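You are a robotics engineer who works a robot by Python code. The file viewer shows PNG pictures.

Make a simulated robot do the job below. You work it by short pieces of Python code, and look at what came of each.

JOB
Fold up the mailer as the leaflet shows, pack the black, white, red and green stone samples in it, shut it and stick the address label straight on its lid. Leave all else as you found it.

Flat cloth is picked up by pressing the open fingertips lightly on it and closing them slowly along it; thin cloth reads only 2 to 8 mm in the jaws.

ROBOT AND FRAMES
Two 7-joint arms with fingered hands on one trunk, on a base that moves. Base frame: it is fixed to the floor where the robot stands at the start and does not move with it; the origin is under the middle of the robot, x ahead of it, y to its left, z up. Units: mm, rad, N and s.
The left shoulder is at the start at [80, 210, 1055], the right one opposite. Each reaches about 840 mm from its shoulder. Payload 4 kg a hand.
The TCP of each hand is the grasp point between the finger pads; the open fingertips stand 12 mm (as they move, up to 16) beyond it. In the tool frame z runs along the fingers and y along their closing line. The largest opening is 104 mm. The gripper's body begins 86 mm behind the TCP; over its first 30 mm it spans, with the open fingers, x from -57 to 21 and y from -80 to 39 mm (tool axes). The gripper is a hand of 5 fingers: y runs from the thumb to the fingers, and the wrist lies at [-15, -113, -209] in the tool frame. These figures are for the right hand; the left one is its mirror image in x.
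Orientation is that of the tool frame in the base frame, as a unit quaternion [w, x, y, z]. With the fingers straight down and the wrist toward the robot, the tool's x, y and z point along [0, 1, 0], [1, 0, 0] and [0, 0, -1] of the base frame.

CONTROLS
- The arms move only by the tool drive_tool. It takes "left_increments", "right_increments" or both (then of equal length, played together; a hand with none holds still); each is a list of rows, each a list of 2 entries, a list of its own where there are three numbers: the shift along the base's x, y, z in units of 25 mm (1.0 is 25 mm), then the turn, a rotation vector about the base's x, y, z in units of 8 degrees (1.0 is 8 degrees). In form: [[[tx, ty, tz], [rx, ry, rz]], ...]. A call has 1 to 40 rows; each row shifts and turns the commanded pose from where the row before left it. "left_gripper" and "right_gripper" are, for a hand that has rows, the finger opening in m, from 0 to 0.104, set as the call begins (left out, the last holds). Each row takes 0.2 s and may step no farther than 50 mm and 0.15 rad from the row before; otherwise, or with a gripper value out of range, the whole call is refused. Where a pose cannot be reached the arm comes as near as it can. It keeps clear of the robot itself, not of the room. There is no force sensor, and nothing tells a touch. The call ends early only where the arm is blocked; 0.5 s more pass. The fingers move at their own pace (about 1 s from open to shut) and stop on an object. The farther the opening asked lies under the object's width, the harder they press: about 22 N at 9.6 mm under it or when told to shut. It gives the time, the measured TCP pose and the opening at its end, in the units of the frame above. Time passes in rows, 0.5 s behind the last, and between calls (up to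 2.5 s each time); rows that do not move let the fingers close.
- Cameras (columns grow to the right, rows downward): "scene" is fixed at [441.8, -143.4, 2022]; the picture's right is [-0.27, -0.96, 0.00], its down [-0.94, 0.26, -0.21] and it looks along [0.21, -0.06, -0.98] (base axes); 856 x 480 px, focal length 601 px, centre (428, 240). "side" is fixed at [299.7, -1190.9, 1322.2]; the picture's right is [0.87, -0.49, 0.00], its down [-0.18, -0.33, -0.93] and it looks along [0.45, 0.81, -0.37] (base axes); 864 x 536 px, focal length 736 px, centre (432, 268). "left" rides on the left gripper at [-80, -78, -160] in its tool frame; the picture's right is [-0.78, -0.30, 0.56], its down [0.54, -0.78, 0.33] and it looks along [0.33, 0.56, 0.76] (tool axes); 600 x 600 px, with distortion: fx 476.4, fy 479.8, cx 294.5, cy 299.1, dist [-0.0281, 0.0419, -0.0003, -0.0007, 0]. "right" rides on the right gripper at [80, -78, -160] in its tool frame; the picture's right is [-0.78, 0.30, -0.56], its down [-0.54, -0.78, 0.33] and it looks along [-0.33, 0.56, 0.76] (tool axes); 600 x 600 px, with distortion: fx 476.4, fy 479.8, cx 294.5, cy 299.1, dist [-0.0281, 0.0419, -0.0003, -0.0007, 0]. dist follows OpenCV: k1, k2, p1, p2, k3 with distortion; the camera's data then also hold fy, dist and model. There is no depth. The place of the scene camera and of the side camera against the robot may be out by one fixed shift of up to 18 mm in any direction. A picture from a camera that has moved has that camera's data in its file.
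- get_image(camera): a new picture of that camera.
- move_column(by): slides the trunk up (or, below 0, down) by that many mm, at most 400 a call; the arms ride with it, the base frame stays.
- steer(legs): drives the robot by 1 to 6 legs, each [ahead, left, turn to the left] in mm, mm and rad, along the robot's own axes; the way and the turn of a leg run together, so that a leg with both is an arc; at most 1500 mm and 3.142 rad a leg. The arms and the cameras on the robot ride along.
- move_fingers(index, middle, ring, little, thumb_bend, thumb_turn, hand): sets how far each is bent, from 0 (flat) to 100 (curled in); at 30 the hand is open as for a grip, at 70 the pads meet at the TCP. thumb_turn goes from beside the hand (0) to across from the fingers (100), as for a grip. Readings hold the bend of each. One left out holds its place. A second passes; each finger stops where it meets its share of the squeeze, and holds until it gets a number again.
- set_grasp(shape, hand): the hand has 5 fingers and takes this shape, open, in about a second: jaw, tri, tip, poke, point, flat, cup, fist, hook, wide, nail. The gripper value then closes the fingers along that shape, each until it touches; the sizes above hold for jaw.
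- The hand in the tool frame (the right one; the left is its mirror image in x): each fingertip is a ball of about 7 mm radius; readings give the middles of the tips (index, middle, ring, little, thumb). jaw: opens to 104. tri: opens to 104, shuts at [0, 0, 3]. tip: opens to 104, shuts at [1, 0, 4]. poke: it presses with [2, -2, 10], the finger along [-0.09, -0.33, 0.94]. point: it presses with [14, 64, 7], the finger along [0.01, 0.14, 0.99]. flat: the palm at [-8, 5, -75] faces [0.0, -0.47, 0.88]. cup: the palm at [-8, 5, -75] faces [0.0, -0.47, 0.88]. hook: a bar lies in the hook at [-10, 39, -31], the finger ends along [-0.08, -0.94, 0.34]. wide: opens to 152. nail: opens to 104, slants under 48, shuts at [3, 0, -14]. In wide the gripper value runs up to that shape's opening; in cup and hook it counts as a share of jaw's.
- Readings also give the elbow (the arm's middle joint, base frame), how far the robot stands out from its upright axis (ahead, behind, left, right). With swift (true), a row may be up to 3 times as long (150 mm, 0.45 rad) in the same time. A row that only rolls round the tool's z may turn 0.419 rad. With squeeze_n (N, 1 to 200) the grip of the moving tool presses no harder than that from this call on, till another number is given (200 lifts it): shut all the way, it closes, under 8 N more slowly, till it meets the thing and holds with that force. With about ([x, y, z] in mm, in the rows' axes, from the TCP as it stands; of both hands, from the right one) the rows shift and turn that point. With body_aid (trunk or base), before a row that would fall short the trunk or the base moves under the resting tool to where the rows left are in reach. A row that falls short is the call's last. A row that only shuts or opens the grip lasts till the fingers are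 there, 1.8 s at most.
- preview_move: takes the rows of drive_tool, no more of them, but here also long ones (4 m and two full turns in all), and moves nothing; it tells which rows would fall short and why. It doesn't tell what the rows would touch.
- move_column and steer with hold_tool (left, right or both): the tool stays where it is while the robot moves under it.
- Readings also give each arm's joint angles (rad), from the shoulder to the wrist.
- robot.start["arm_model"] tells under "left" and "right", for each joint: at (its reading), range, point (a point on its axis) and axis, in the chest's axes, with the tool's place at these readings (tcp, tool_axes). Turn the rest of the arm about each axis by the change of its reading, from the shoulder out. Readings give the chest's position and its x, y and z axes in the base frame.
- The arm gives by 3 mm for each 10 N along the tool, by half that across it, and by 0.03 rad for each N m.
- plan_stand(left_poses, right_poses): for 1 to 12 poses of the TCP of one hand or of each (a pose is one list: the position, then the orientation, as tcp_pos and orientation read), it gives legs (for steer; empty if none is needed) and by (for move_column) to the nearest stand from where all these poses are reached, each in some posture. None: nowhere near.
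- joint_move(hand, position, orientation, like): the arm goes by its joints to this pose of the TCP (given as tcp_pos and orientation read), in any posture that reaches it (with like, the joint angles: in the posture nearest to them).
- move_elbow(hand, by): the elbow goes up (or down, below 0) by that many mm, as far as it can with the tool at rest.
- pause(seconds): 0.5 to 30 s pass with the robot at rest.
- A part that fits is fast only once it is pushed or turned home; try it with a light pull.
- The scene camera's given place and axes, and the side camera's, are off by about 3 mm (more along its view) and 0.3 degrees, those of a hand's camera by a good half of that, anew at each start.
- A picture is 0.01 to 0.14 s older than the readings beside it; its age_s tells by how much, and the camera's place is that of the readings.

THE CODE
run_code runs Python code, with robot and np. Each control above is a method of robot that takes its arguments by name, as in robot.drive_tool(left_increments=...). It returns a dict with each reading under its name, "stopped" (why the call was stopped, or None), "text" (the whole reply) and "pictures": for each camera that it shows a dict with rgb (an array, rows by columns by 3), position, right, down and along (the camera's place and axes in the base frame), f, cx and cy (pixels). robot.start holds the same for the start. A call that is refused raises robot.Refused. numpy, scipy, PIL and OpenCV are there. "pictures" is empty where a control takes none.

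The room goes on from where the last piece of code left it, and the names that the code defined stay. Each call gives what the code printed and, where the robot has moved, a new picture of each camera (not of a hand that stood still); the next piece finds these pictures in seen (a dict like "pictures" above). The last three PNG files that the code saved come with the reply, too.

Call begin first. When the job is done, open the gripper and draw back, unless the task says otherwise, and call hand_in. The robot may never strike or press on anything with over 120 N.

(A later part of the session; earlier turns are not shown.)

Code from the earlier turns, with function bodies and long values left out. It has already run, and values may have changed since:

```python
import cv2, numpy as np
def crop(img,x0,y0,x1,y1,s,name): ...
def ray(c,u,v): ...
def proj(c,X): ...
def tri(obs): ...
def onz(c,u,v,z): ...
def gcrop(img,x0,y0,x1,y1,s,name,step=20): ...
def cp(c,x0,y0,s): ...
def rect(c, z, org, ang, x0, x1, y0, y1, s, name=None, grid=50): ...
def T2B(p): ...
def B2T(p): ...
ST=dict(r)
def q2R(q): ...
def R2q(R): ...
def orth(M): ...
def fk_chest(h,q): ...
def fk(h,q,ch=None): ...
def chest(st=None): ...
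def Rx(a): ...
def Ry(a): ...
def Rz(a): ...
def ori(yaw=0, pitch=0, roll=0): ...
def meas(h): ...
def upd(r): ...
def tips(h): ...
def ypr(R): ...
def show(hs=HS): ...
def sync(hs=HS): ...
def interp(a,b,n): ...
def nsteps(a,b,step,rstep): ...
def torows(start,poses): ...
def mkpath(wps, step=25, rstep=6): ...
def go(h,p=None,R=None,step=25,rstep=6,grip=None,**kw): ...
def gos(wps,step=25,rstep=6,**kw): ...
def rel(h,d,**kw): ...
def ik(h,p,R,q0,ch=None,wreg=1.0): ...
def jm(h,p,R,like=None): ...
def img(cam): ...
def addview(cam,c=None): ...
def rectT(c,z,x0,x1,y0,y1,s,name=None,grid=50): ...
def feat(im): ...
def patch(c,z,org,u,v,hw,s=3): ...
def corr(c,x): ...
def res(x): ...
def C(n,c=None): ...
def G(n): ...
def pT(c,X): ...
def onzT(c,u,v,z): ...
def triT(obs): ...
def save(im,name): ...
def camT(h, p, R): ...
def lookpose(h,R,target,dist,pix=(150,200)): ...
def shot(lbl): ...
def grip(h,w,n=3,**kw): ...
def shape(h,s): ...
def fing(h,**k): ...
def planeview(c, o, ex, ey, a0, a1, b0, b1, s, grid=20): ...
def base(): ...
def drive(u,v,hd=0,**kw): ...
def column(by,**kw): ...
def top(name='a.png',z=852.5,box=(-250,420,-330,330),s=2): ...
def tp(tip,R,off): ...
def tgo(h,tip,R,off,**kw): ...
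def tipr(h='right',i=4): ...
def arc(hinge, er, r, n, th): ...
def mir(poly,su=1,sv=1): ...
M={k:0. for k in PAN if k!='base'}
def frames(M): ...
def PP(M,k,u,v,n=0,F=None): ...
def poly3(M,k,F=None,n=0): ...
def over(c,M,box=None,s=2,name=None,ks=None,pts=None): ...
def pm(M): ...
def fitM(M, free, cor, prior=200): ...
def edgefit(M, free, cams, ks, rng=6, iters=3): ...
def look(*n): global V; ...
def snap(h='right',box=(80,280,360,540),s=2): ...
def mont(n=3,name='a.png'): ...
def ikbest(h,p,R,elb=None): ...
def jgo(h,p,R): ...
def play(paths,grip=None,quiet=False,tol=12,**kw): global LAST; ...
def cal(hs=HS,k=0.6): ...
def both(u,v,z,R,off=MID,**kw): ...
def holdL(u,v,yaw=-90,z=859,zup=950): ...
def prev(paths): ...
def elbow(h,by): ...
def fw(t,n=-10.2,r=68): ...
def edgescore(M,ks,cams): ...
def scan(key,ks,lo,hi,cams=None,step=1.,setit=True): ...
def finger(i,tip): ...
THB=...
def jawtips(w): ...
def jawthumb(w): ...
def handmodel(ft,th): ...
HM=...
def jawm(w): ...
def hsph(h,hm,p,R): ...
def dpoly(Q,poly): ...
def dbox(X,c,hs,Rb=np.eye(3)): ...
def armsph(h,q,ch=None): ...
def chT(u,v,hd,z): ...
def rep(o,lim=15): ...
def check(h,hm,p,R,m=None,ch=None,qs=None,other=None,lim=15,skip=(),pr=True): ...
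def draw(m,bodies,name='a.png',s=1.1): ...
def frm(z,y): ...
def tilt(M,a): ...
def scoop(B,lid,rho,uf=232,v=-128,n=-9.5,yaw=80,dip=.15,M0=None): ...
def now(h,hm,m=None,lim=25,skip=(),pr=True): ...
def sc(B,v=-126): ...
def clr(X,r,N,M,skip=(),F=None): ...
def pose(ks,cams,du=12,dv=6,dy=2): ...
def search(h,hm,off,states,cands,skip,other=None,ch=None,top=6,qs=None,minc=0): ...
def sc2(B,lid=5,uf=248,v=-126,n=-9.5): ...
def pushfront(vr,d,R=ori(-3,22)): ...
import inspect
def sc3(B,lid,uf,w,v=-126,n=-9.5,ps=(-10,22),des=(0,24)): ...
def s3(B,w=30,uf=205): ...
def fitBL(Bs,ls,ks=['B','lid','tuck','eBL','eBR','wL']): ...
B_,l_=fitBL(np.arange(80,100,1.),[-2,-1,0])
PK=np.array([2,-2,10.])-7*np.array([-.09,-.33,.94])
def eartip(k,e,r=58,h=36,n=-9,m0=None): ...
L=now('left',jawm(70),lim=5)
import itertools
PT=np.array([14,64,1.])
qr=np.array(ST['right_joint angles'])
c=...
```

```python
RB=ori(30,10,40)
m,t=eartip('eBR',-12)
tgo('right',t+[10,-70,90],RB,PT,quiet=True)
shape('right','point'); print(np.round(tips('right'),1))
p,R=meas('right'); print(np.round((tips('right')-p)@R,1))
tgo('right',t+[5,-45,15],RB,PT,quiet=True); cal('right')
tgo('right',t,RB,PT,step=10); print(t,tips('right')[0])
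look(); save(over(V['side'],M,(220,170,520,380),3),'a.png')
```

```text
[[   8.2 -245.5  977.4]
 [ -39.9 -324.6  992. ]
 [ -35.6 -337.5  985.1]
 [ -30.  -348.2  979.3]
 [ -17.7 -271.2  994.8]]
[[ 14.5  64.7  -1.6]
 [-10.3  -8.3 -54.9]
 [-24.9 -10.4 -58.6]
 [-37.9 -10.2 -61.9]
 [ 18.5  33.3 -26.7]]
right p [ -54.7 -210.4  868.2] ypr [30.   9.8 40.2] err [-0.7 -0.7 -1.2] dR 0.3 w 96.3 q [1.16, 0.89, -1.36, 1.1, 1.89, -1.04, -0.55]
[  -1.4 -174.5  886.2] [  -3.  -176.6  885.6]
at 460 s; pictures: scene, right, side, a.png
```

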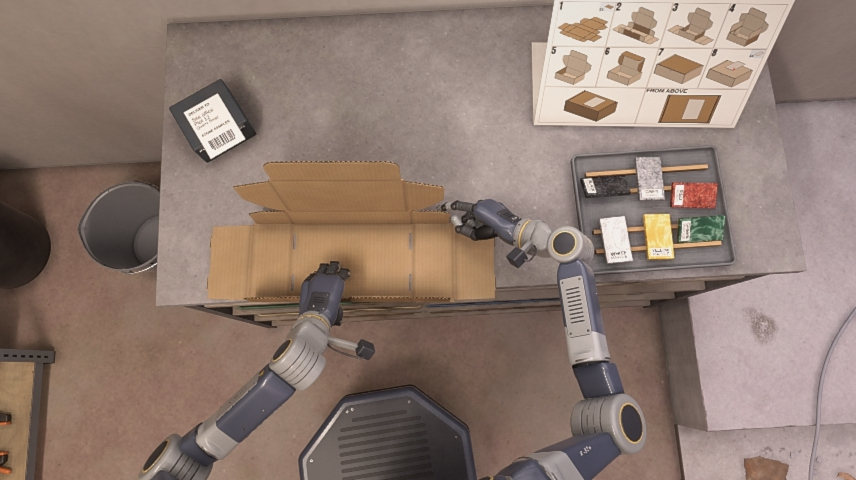

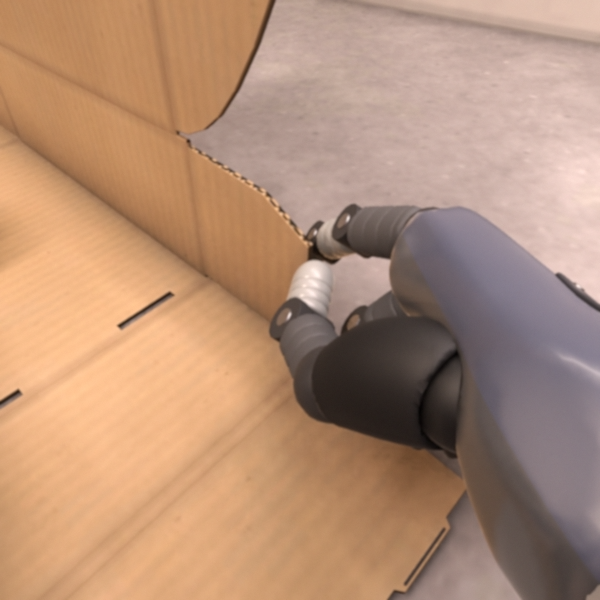

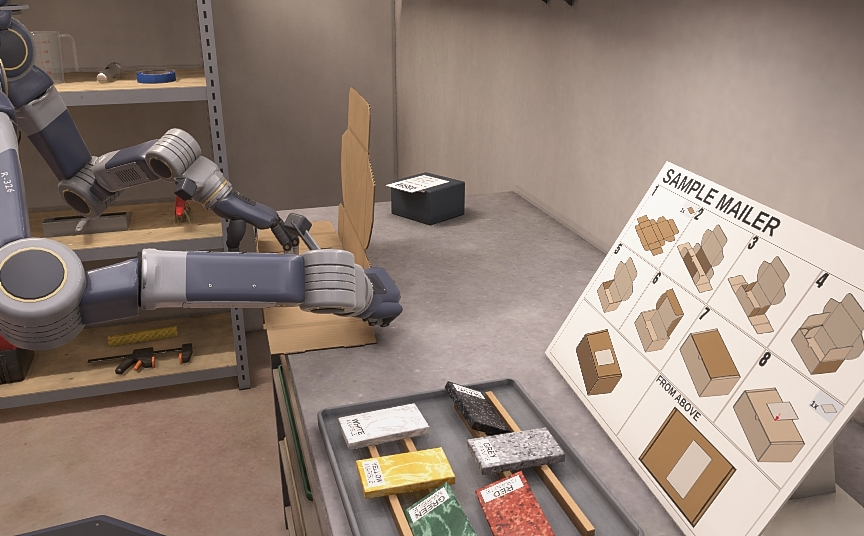

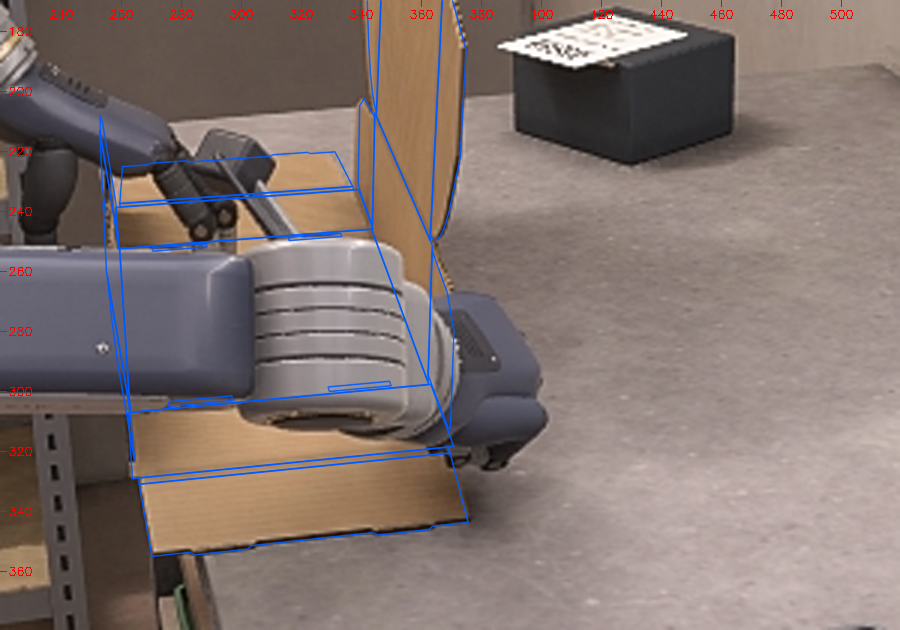

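```python
PT=np.array([14.5,64.7,-1.6])
def earpath(k,es,R,off,**kw): return [(tp(eartip(k,e,**kw)[1],R,off),R) for e in es]
play({'right':earpath('eBR',np.arange(-6,60.1,6),RB,PT)})
print(tips('right')[0],eartip('eBR',60)[1])
look(); m={**M,'eBR':60}
save(over(V['right'],m,None,1.5),'a.png');save(over(V['scene'],m,(200,140,520,320),3),'b.png')
```

```text
right p [-120.6 -188.   869.6] ypr [29.7  9.8 40.1] err [-0.4 -1.1 -1.5] dR 0.3 w 0.0 q [1.44, 0.79, -1.53, 1.43, 1.75, -1.01, -0.43]
[ -66.8 -154.4  887.8] [ -66.7 -152.7  890.2]
at 463 s; pictures: scene, right, side, a.png, b.png
```

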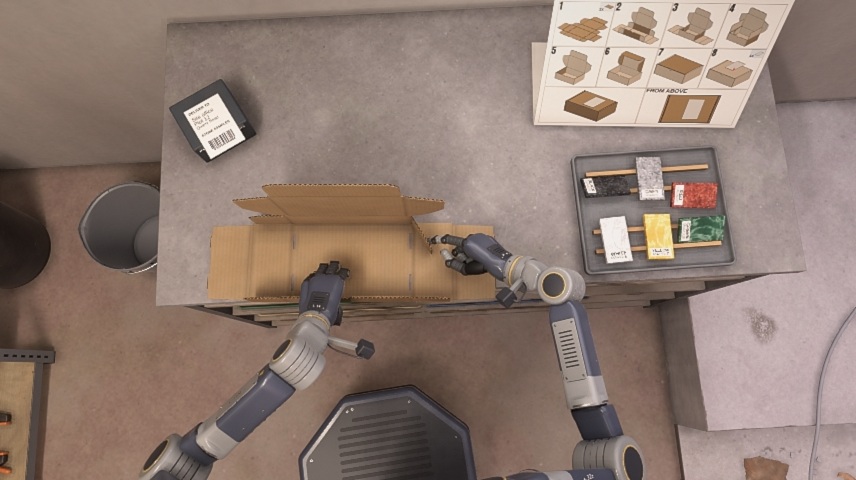

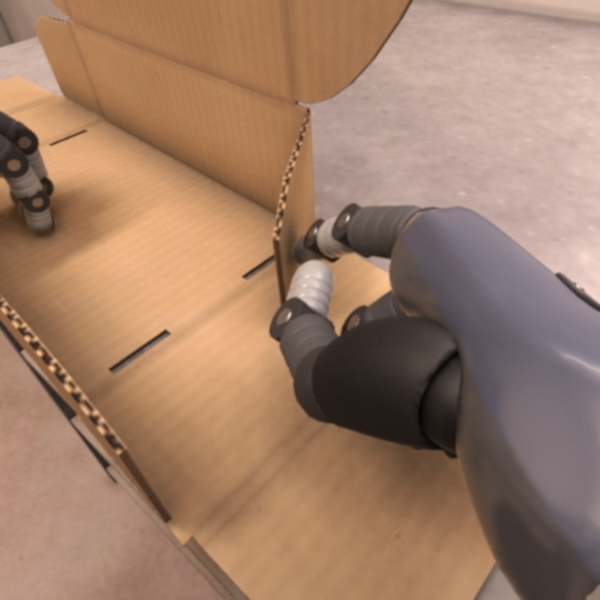

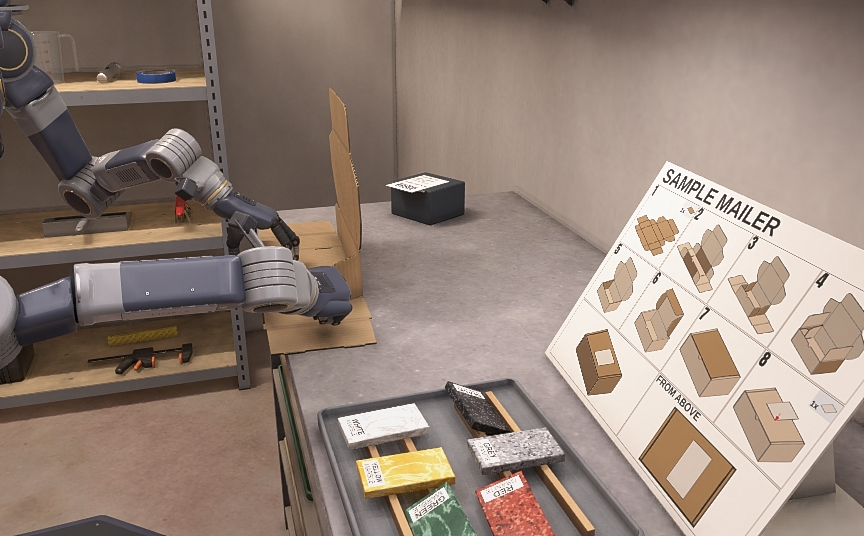

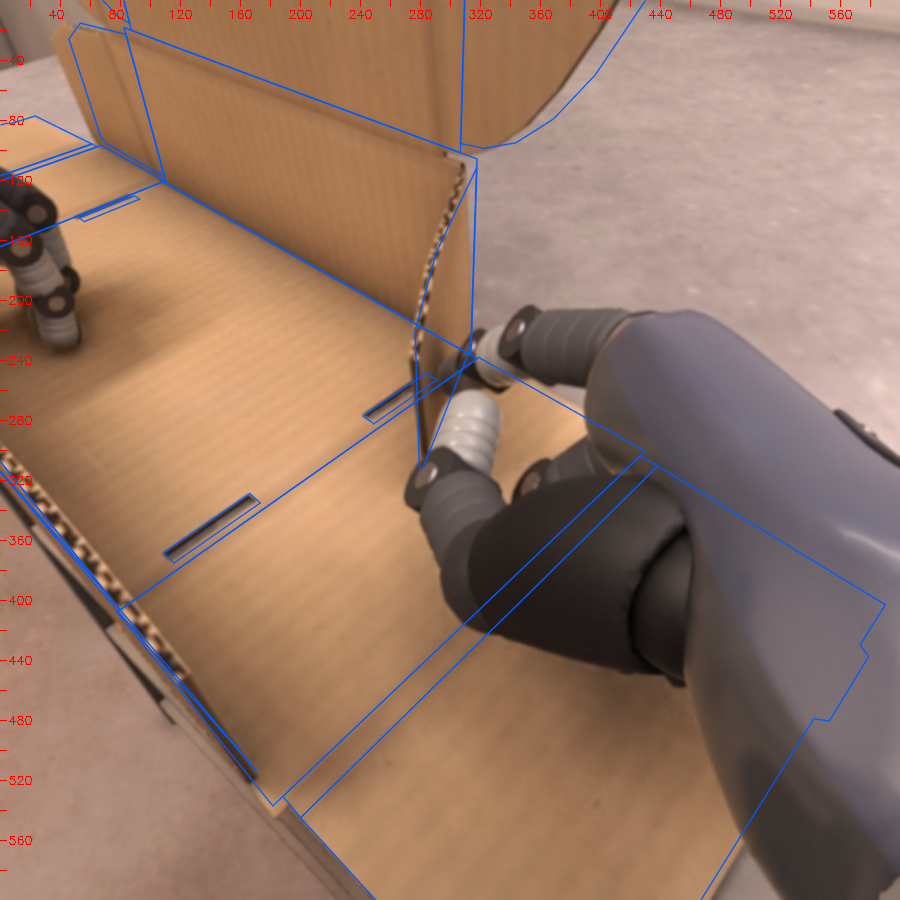

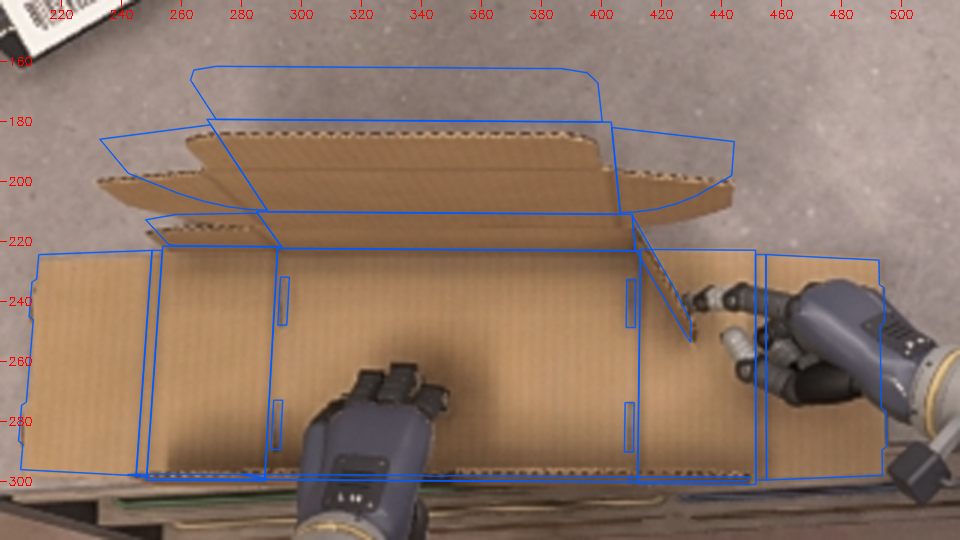

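```python
M['B']=91.5
play({'right':earpath('eBR',np.arange(66,126.1,5),RB,PT)})
print(tips('right')[0],eartip('eBR',126)[1])
look('scene','right','side'); fitBL(np.arange(80,100,1.),[-1]); scan('eBR',['eBR'],100,135,cams=['scene','right'])
a=over(V['scene'],M,(300,180,500,320),4)
play({'right':earpath('eBR',np.arange(121,70,-5),RB,PT)})
look('scene','right','side'); M['B'],_=fitBL(np.arange(80,100,1.),[-1]); scan('eBR',['eBR'],70,115,cams=['scene','right'])
save(a,'a.png');save(over(V['right'],M,None,1.5),'b.png');save(over(V['scene'],M,(200,140,520,320),3),'c.png')
```

```text
right p [-126.8 -122.3  867.5] ypr [30.   9.9 40.1] err [-0.4  0.5  0.5] dR 0.1 w 95.8 q [1.38, 0.74, -1.61, 1.53, 1.63, -0.87, -0.28]
[-75.6 -88.5 884.3] [-72.9 -88.7 886.1]
[(192.8, 91.0, -1.0), (156.5, 90.0, -1.0), (152.5, 92.0, -1.0), (124.7, 93.0, -1.0), (109.8, 94.0, -1.0), (109.0, 89.0, -1.0)]
eBR [(124.0, 8.4), (108.0, 0.3), (113.0, 0.2)]
right p [-128.3 -175.8  867.3] ypr [30.2 10.  40.1] err [0.8 1.2 0.3] dR 0.2 w 95.8 q [1.46, 0.77, -1.57, 1.46, 1.73, -0.99, -0.41]
[(180.5, 91.0, -1.0), (163.1, 90.0, -1.0), (135.7, 92.0, -1.0), (111.5, 93.0, -1.0), (102.3, 89.0, -1.0), (99.5, 88.0, -1.0)]
eBR [(83.0, 19.7), (72.0, 5.7), (95.0, -0.8)]
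at 469 s; pictures: scene, right, side, a.png, b.png, c.png
```

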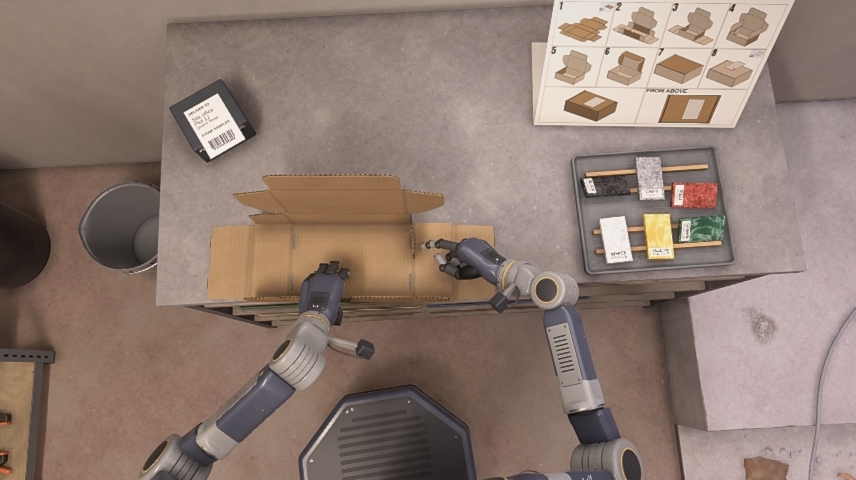

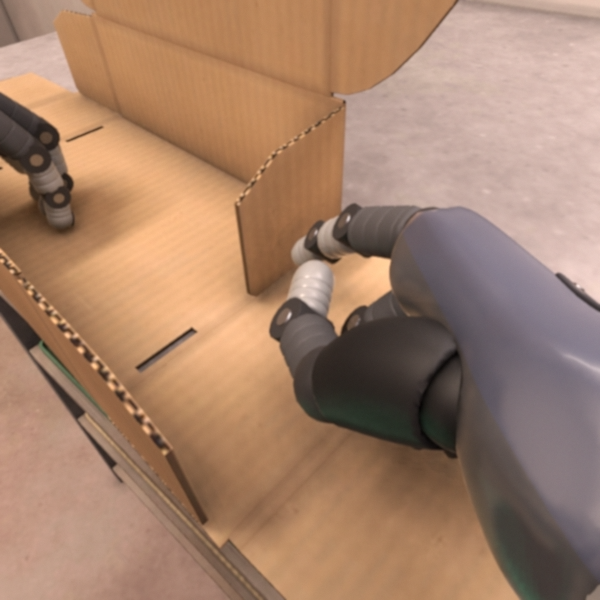

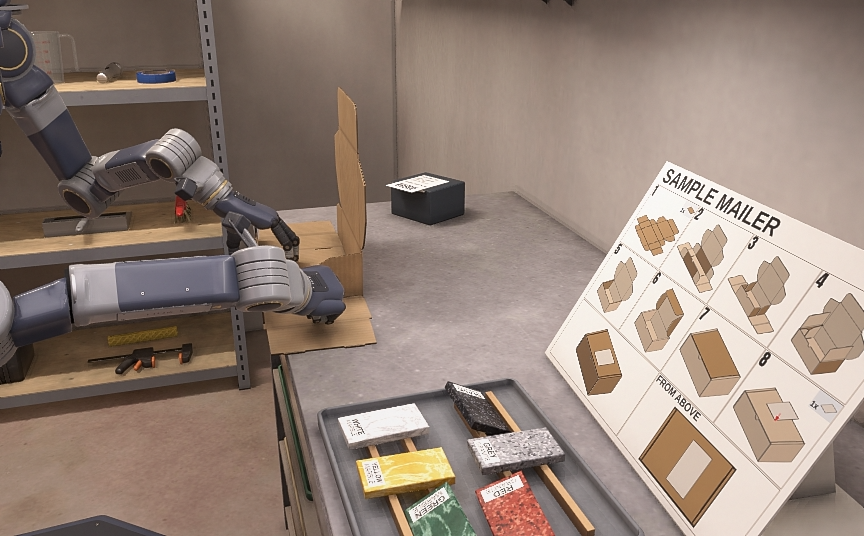

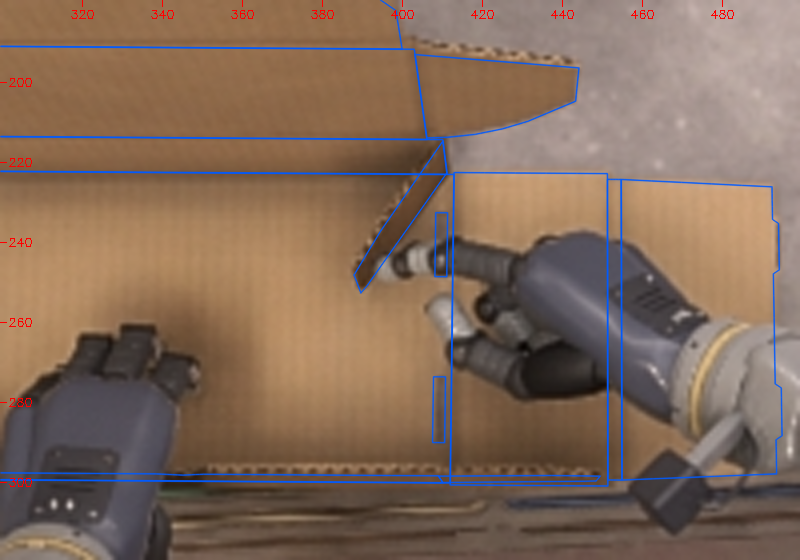

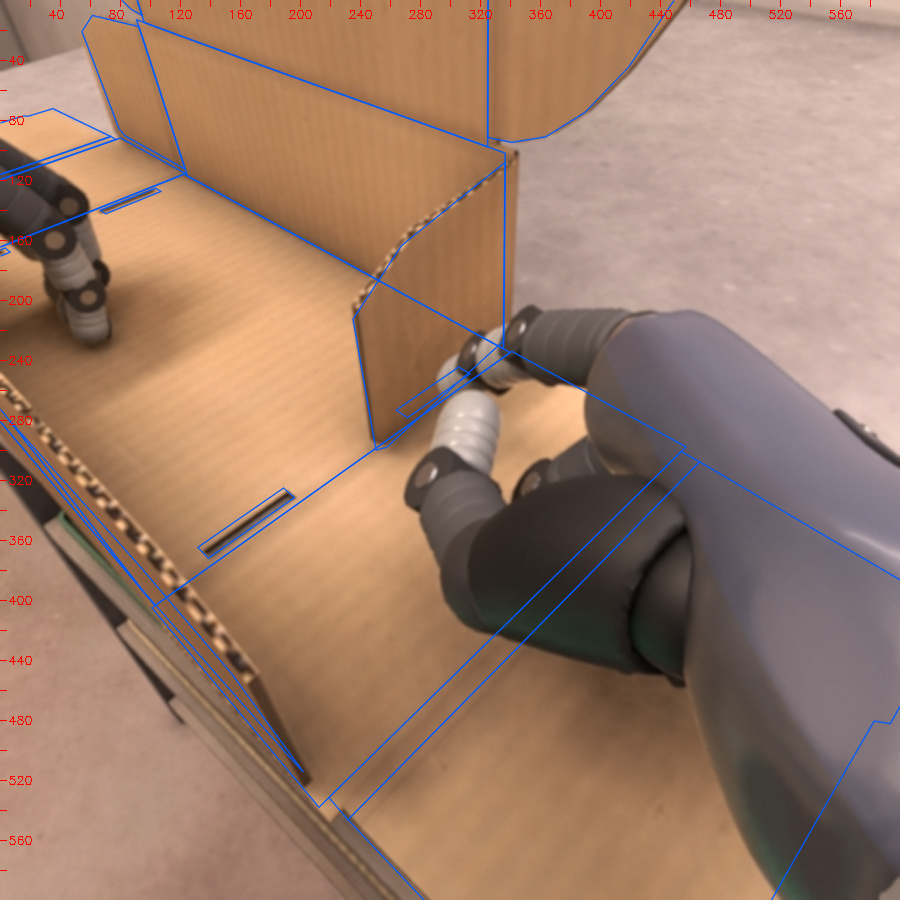

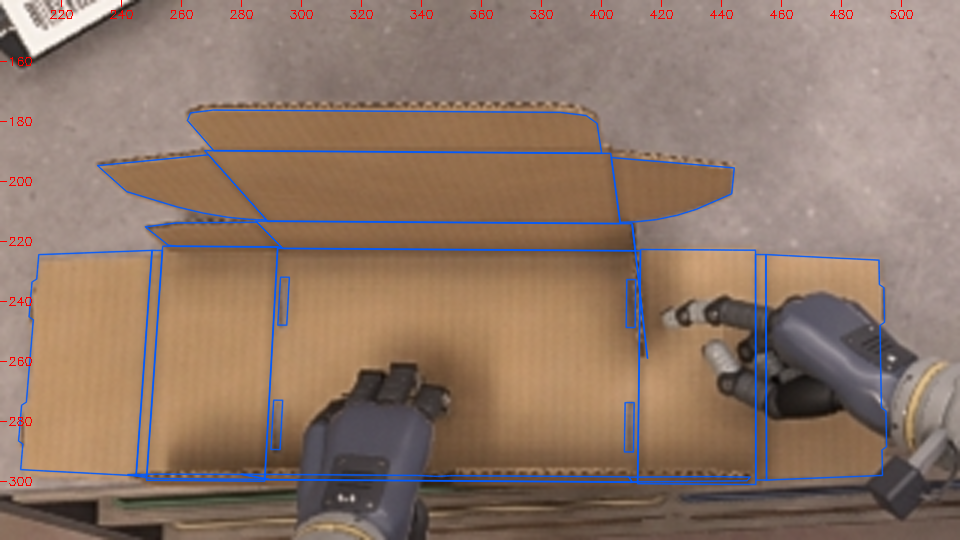

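```python
M['B']=90.5
m,t=eartip('eBR',136); check('right','point',tp(t,RB,PT),RB,m,qs=np.array(ST['right_joint angles']),other=L,lim=25,skip=[('eBR','f0d')])
play({'right':earpath('eBR',list(np.arange(76,131.1,5))+[134,136],RB,PT)})
look('scene','right'); scan('eBR',['eBR'],110,145,cams=['scene','right'])
play({'right':earpath('eBR',np.arange(131,75,-5),RB,PT)})
look('scene','right','side'); M['B'],_=fitBL(np.arange(80,100,.5),[-1]); scan('eBR',['eBR'],70,115,cams=['scene','right'])
save(over(V['right'],M,None,1.5),'b.png');save(over(V['scene'],M,(200,140,520,320),3),'c.png')
```

```text
right [-120. -115.  868.] ik 0 [1.3, 0.7, -1.6, 1.5, 1.6, -0.9, -0.3] eBR/f0m:4 sR/f3p:15 table/f3p:18 base/f0d:24
right p [-120.1 -114.7  867.1] ypr [29.9 10.  40.1] err [-0.3 -0.2 -0.9] dR 0.1 w 95.8 q [1.34, 0.75, -1.6, 1.51, 1.63, -0.84, -0.26]
eBR [(133.0, 8.8), (113.0, 1.4), (145.0, -2.9)]
right p [-130.  -170.   868.7] ypr [29.9  9.9 40.1] err [0.4 2.3 0.8] dR 0.2 w 95.8 q [1.46, 0.77, -1.58, 1.48, 1.72, -0.97, -0.4]
[(189.7, 89.5, -1.0), (178.7, 90.0, -1.0), (177.1, 89.0, -1.0), (153.3, 90.5, -1.0), (146.8, 88.5, -1.0), (134.4, 91.0, -1.0)]
eBR [(92.0, 18.0), (83.0, 3.3), (73.0, 0.4)]
at 475 s; pictures: scene, right, side, b.png, c.png
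```

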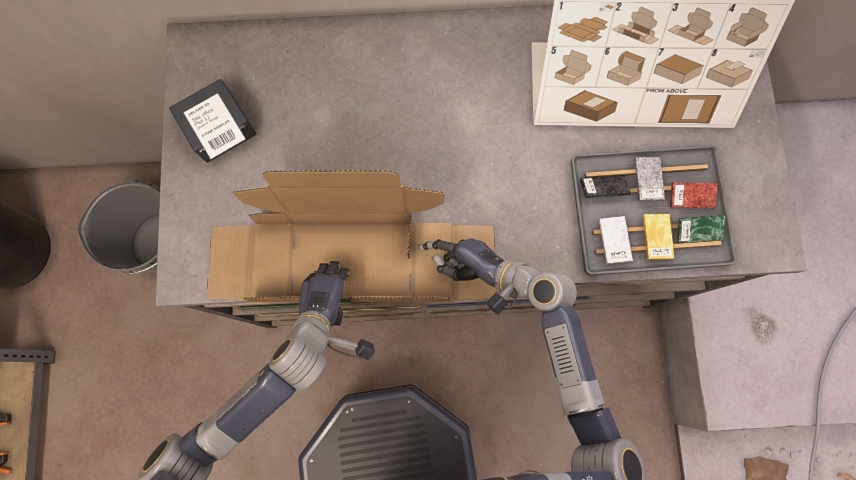

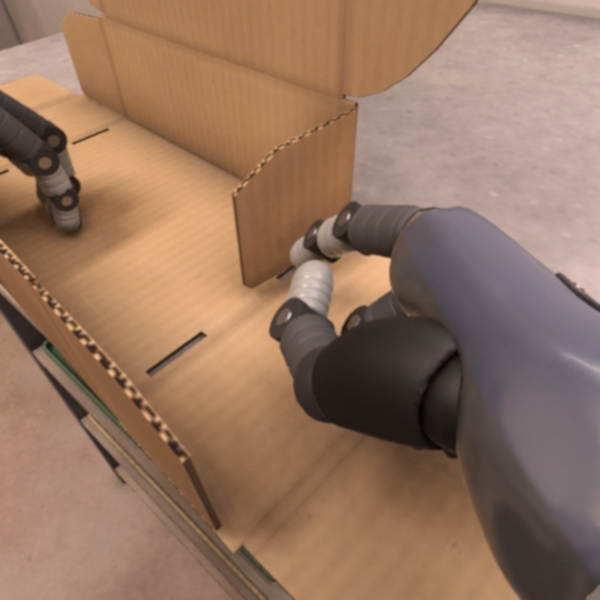

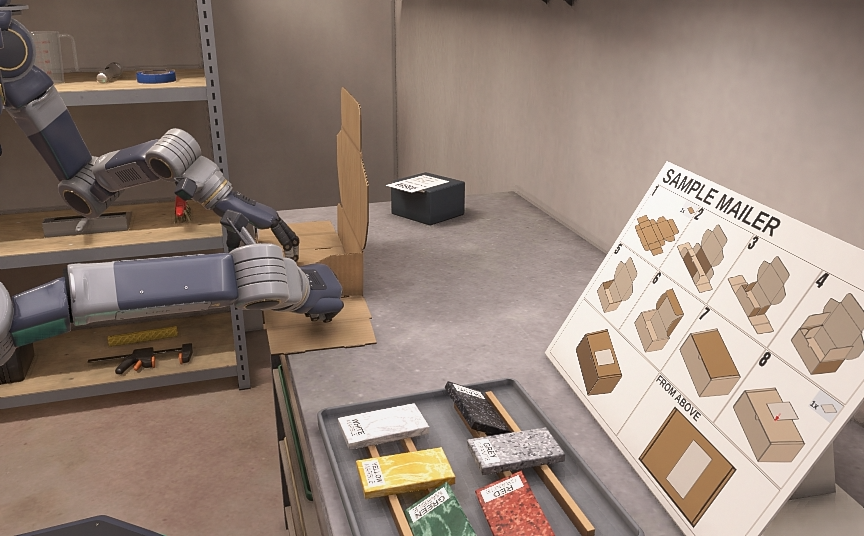

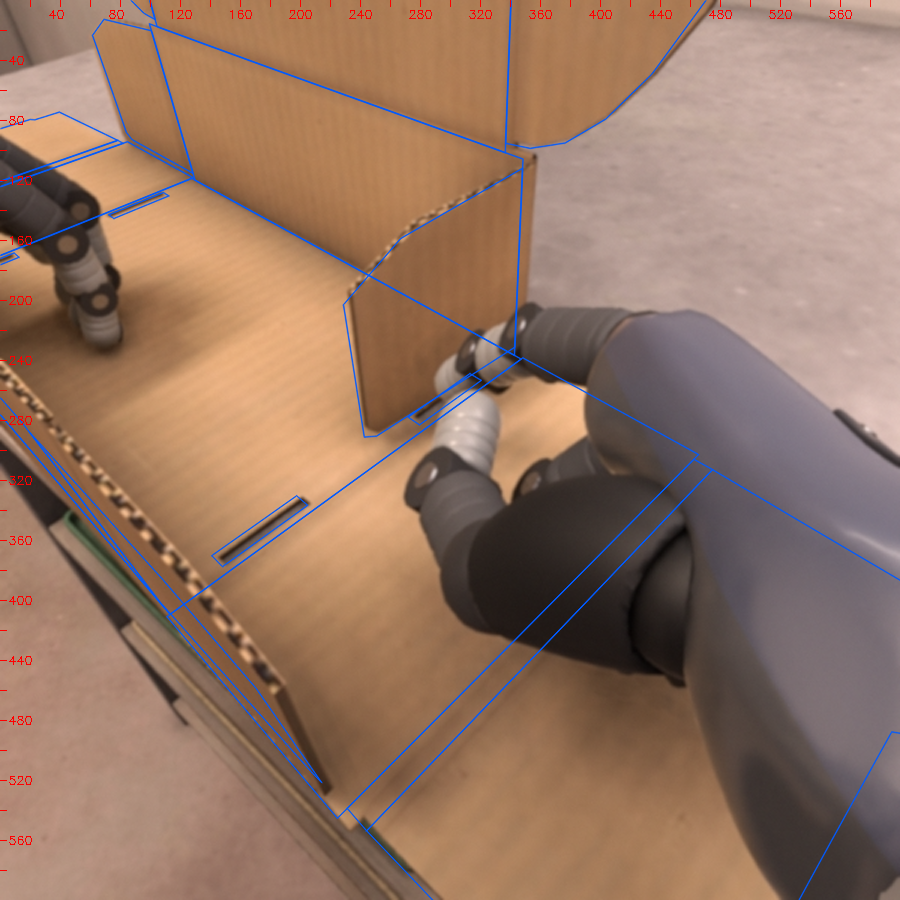

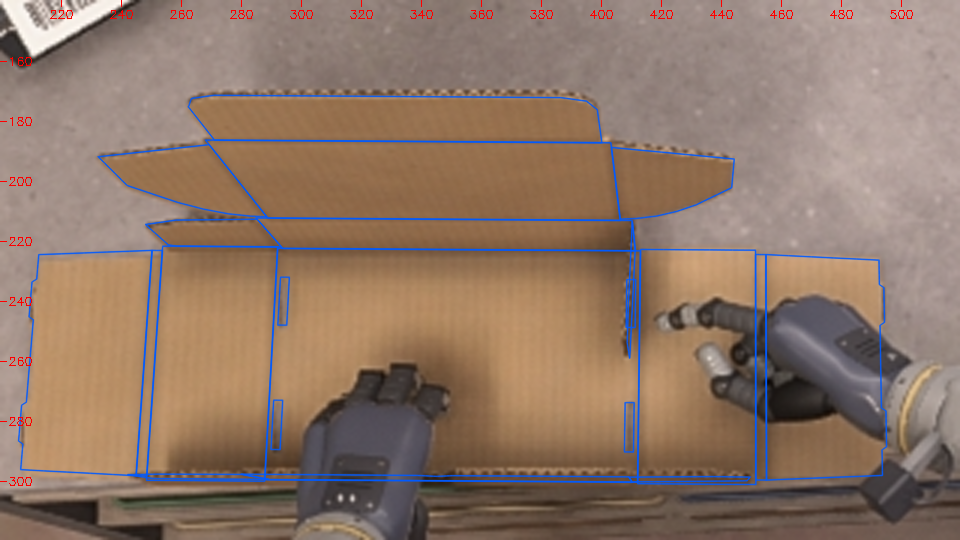

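```python
M['eBR']=93; scan('F',['F','eFR'],80,98,cams=['right'])
HM['point']=handmodel([[14.5,64.7,-1.6],[-10.3,-8.3,-54.9],[-24.9,-10.4,-58.6],[-37.9,-10.2,-61.9]],THB['point']) if 'point' in THB else HM['point']
for c in ((55,38,0),(60,40,-10)):
    q=np.array(ST['right_joint angles']);R=ori(*c);print(c)
    for e in (-12,0,40,90,120,138):
        m,t=eartip('eFR',e,h=38)
        _,q=check('right','point',tp(t,R,PT),R,m,qs=q,other=L,lim=20,skip=[('eFR','f0d')])
```

```text
F [(82.0, 9.7), (89.0, 7.7), (80.0, 5.9)]
(55, 38, 0)
right [-224. -212.  845.] ik 0 [1.9, 1.1, -2.3, 1.6, 2.8, -0.7, -2.2] eFR/f0m:-1
right [-212. -216.  847.] ik 0 [1.8, 1.1, -2.3, 1.6, 2.8, -0.7, -2.2] eFR/f0m:1
right [-173. -210.  852.] ik 0 [1.7, 1.1, -2.2, 1.5, 2.9, -0.7, -2.1] eFR/f0m:5 rR/f1m:17
right [-143. -171.  856.] ik 0 [1.6, 1.0, -2.1, 1.5, 2.9, -0.6, -2.1] eFR/f0m:7
right [-145. -140.  856.] ik 0 [1.5, 1.0, -2.1, 1.6, 2.8, -0.5, -2.1] eFR/f0m:6
right [-153. -124.  854.] ik 0 [1.5, 1.0, -2.2, 1.6, 2.8, -0.4, -2.1] eFR/td:3 F/tm:6 sR/f1m:20
(60, 40, -10)
right [-212. -216.  847.] ik 0 [1.9, 1.0, -2.2, 1.6, 2.7, -0.8, -2.3] eFR/f0m:1
right [-201. -220.  848.] ik 0 [1.8, 1.0, -2.2, 1.5, 2.7, -0.8, -2.3] eFR/f0m:2
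right [-162. -214.  854.] ik 0 [1.7, 1.0, -2.1, 1.5, 2.8, -0.8, -2.2] eFR/f0m:6 rR/tm:18 pR/tm:19
right [-132. -174.  858.] ik 0 [1.5, 1.0, -2.1, 1.5, 2.8, -0.7, -2.2] eFR/f0m:7
right [-133. -144.  857.] ik 0 [1.5, 1.0, -2.1, 1.5, 2.7, -0.6, -2.2] eFR/f0m:5
right [-142. -128.  856.] ik 0 [1.5, 0.9, -2.1, 1.6, 2.7, -0.5, -2.2] eFR/f0m:3 F/tm:12
at 475 s; pictures: none, as the robot has not moved
```

```python
M['F']=89
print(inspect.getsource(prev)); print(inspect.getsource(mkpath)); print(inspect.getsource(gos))
RF=ori(58,40,-6)
t0=eartip('eFR',-12,h=38)[1]
tnow=tips('right')[0]
way=[{'right':(tp(tnow+[0,-70,50],RB,PT),RB)},{'right':(tp(t0+[30,-75,60],RF,PT),RF)},{'right':(tp(t0+[-8,-50,10],RF,PT),RF)},{'right':(tp(t0,RF,PT),RF)}]
print(prev(way))
```

```text
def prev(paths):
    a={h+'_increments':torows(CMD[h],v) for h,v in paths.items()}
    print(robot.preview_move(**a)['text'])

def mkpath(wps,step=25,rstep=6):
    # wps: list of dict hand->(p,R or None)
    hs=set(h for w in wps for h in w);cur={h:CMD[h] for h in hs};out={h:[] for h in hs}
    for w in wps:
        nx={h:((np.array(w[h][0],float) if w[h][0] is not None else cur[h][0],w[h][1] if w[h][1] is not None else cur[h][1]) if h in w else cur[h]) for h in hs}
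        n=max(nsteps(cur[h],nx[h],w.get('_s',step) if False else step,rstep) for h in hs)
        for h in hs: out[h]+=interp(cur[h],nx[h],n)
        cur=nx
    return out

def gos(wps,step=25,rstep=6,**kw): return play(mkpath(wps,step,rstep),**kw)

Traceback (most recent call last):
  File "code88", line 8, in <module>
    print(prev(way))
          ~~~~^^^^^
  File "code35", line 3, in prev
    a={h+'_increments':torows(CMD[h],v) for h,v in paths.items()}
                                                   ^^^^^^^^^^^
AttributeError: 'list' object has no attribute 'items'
at 475 s; pictures: none, as the robot has not moved
```

```python
pa=mkpath(way,30,8); pa['right']+=earpath('eFR',[0,30,60,90,115,137],RF,PT,h=38); print(len(pa['right'])); prev(pa)
```

```text
22
every row is in reach
right fingertips at the last pose, as now bent (base frame): [[633.0, -116.0, 887.0], [588.0, -197.0, 889.0], [594.0, -212.0, 893.0], [600.0, -222.0, 897.0], [602.0, -143.0, 887.0]]
at 475 s; pictures: scene, side
```

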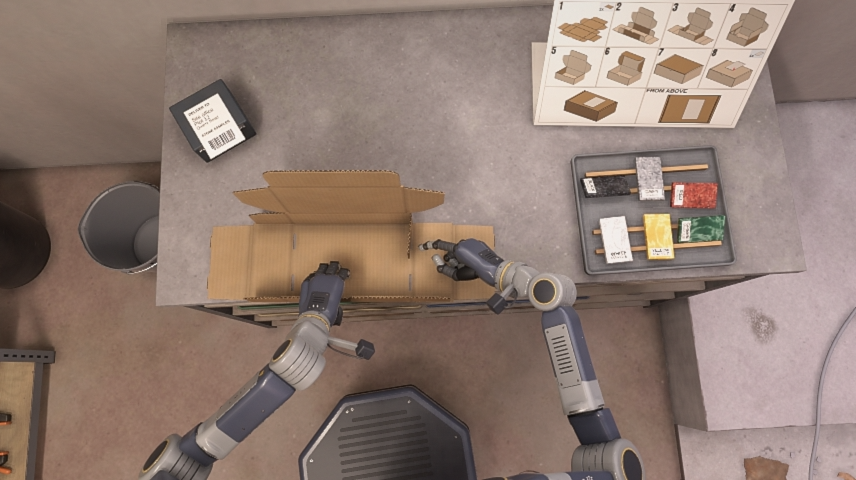

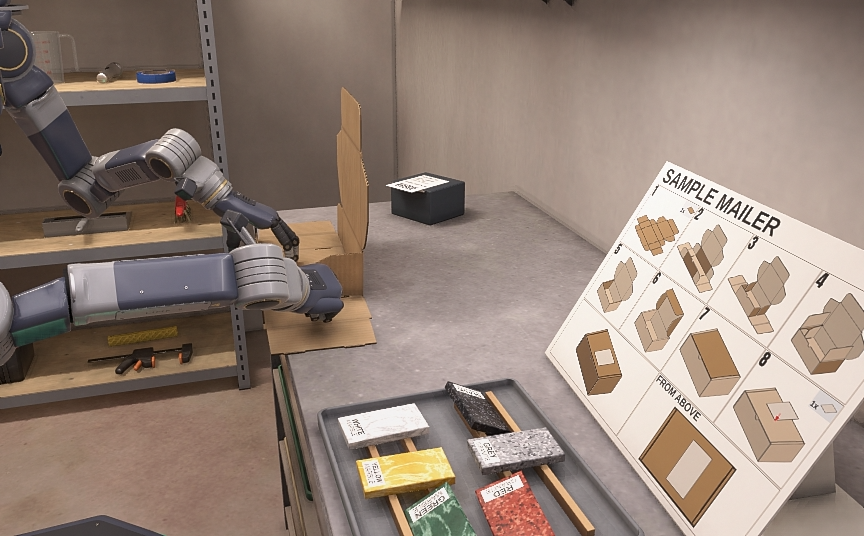

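```python
def pathclr(h,hm,path,m=None,skip=(),other=None,lim=20):
    m=m or M;F=frames(m);best={}
    for i,(p,R) in enumerate(path):
        X,r,N=hsph(h,hm,p,R);o=clr(X,r,N,m,skip,F)
        if other is not None:
            D=np.linalg.norm(X[:,None]-other[0][None],axis=2)-r[:,None]-other[1][None];a,b=np.unravel_index(D.argmin(),D.shape);o['OTHER']=(D[a,b],N[a]+'-'+other[2][b])
        for k,(d,n) in o.items():
            if k not in best or d<best[k][0]: best[k]=(d,n+'@%d'%i)
    print(h,len(path),'rows:',rep(best,lim)); return min(d for d,n in best.values())
pa=mkpath(way[:3],22,6)
if pathclr('right','point',pa['right'],other=L)>6:
    play(pa); cal('right'); tgo('right',t0,RF,PT,step=10)
    now('right','point')
    look(); save(over(V['right'],M,None,1.5),'b.png')
```

```text
right 18 rows: 
right p [-220.9 -261.6  857.3] ypr [57.7 40.3 -6.1] err [-0.6  2.8 -0.8] dR 0.4 w 95.8 q [1.88, 0.11, -0.92, 1.51, 1.43, -1.83, -1.74]
right p [-211.2 -215.2  848.4] ypr [57.9 40.2 -6.1] err [ 1.1 -0.8  0.3] dR 0.3 w 95.8 q [1.87, -0.05, -0.91, 1.57, 1.29, -1.82, -1.77]
right now: eFR/f0d:12
at 481 s; pictures: scene, right, side, b.png
```

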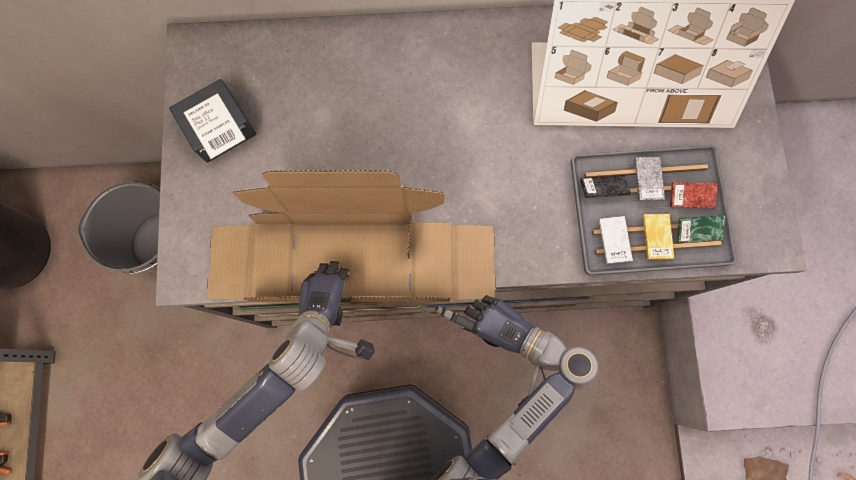

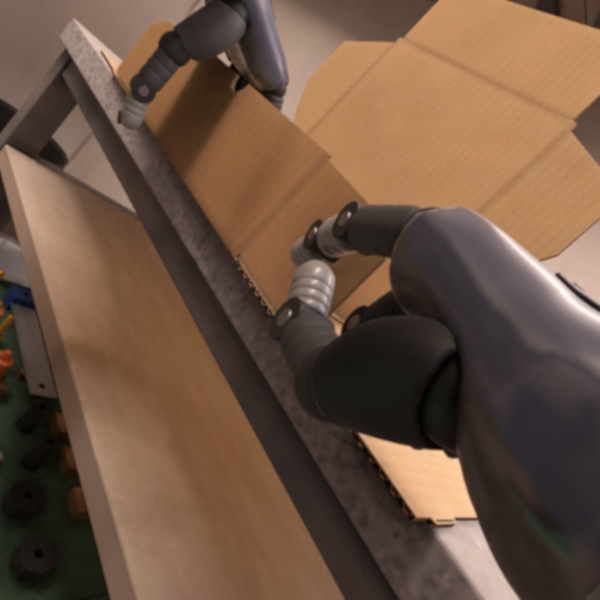

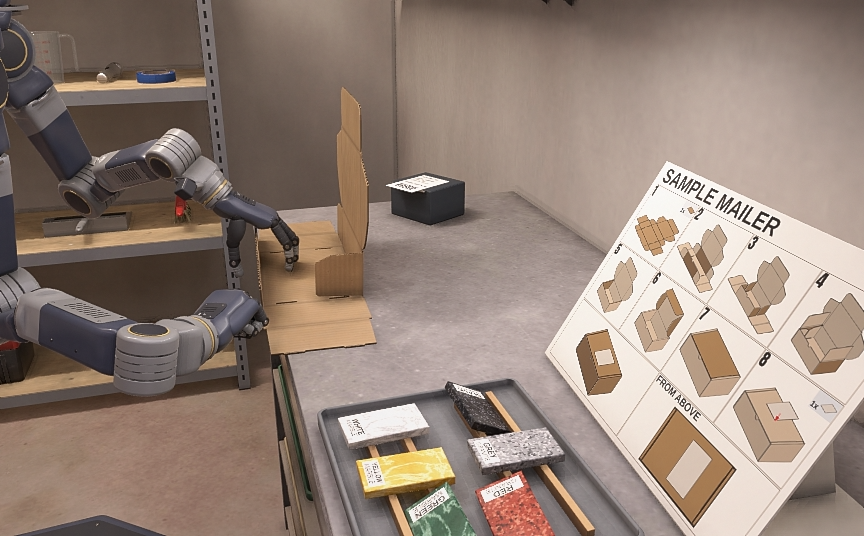

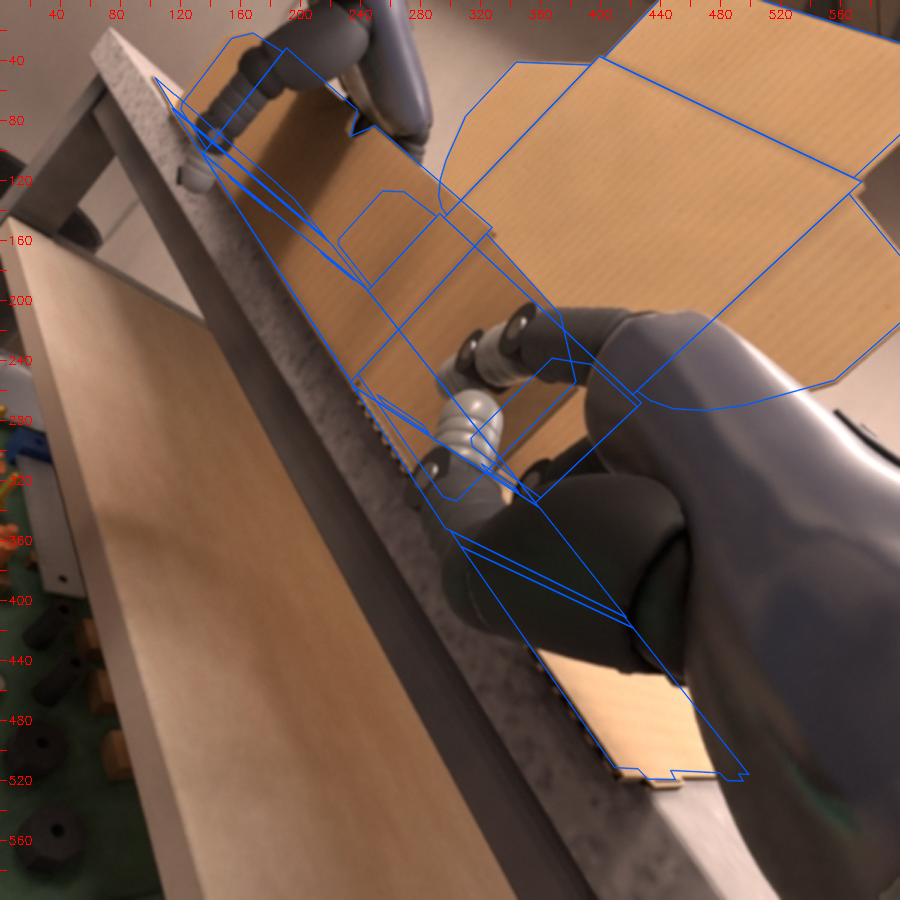

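```python
print(B2T(ST['right_elbow']) if 'right_elbow' in ST else [k for k in ST])
M['F']=90.5
play({'right':earpath('eFR',np.arange(-6,80.1,5.4),RF,PT,h=38)})
m={**M,'eFR':80};now('right','point',m)
look(); 
save(over(V['right'],m,None,1.5),'a.png');save(over(V['scene'],m,(200,140,520,320),3),'b.png')
```

```text
[-523.9 -176.8  923.8]
right p [-134.7 -189.   848.9] ypr [58.  40.1 -6. ] err [ 0.4 -1.5  0.9] dR 0.2 w 0.1 q [1.45, 0.17, -0.9, 1.44, 1.48, -1.44, -1.68]
right now: eFR/f0d:7 rR/f1m:14 sR/tm:15 pR/tm:16 table/f1m:17
at 485 s; pictures: scene, right, side, a.png, b.png
```

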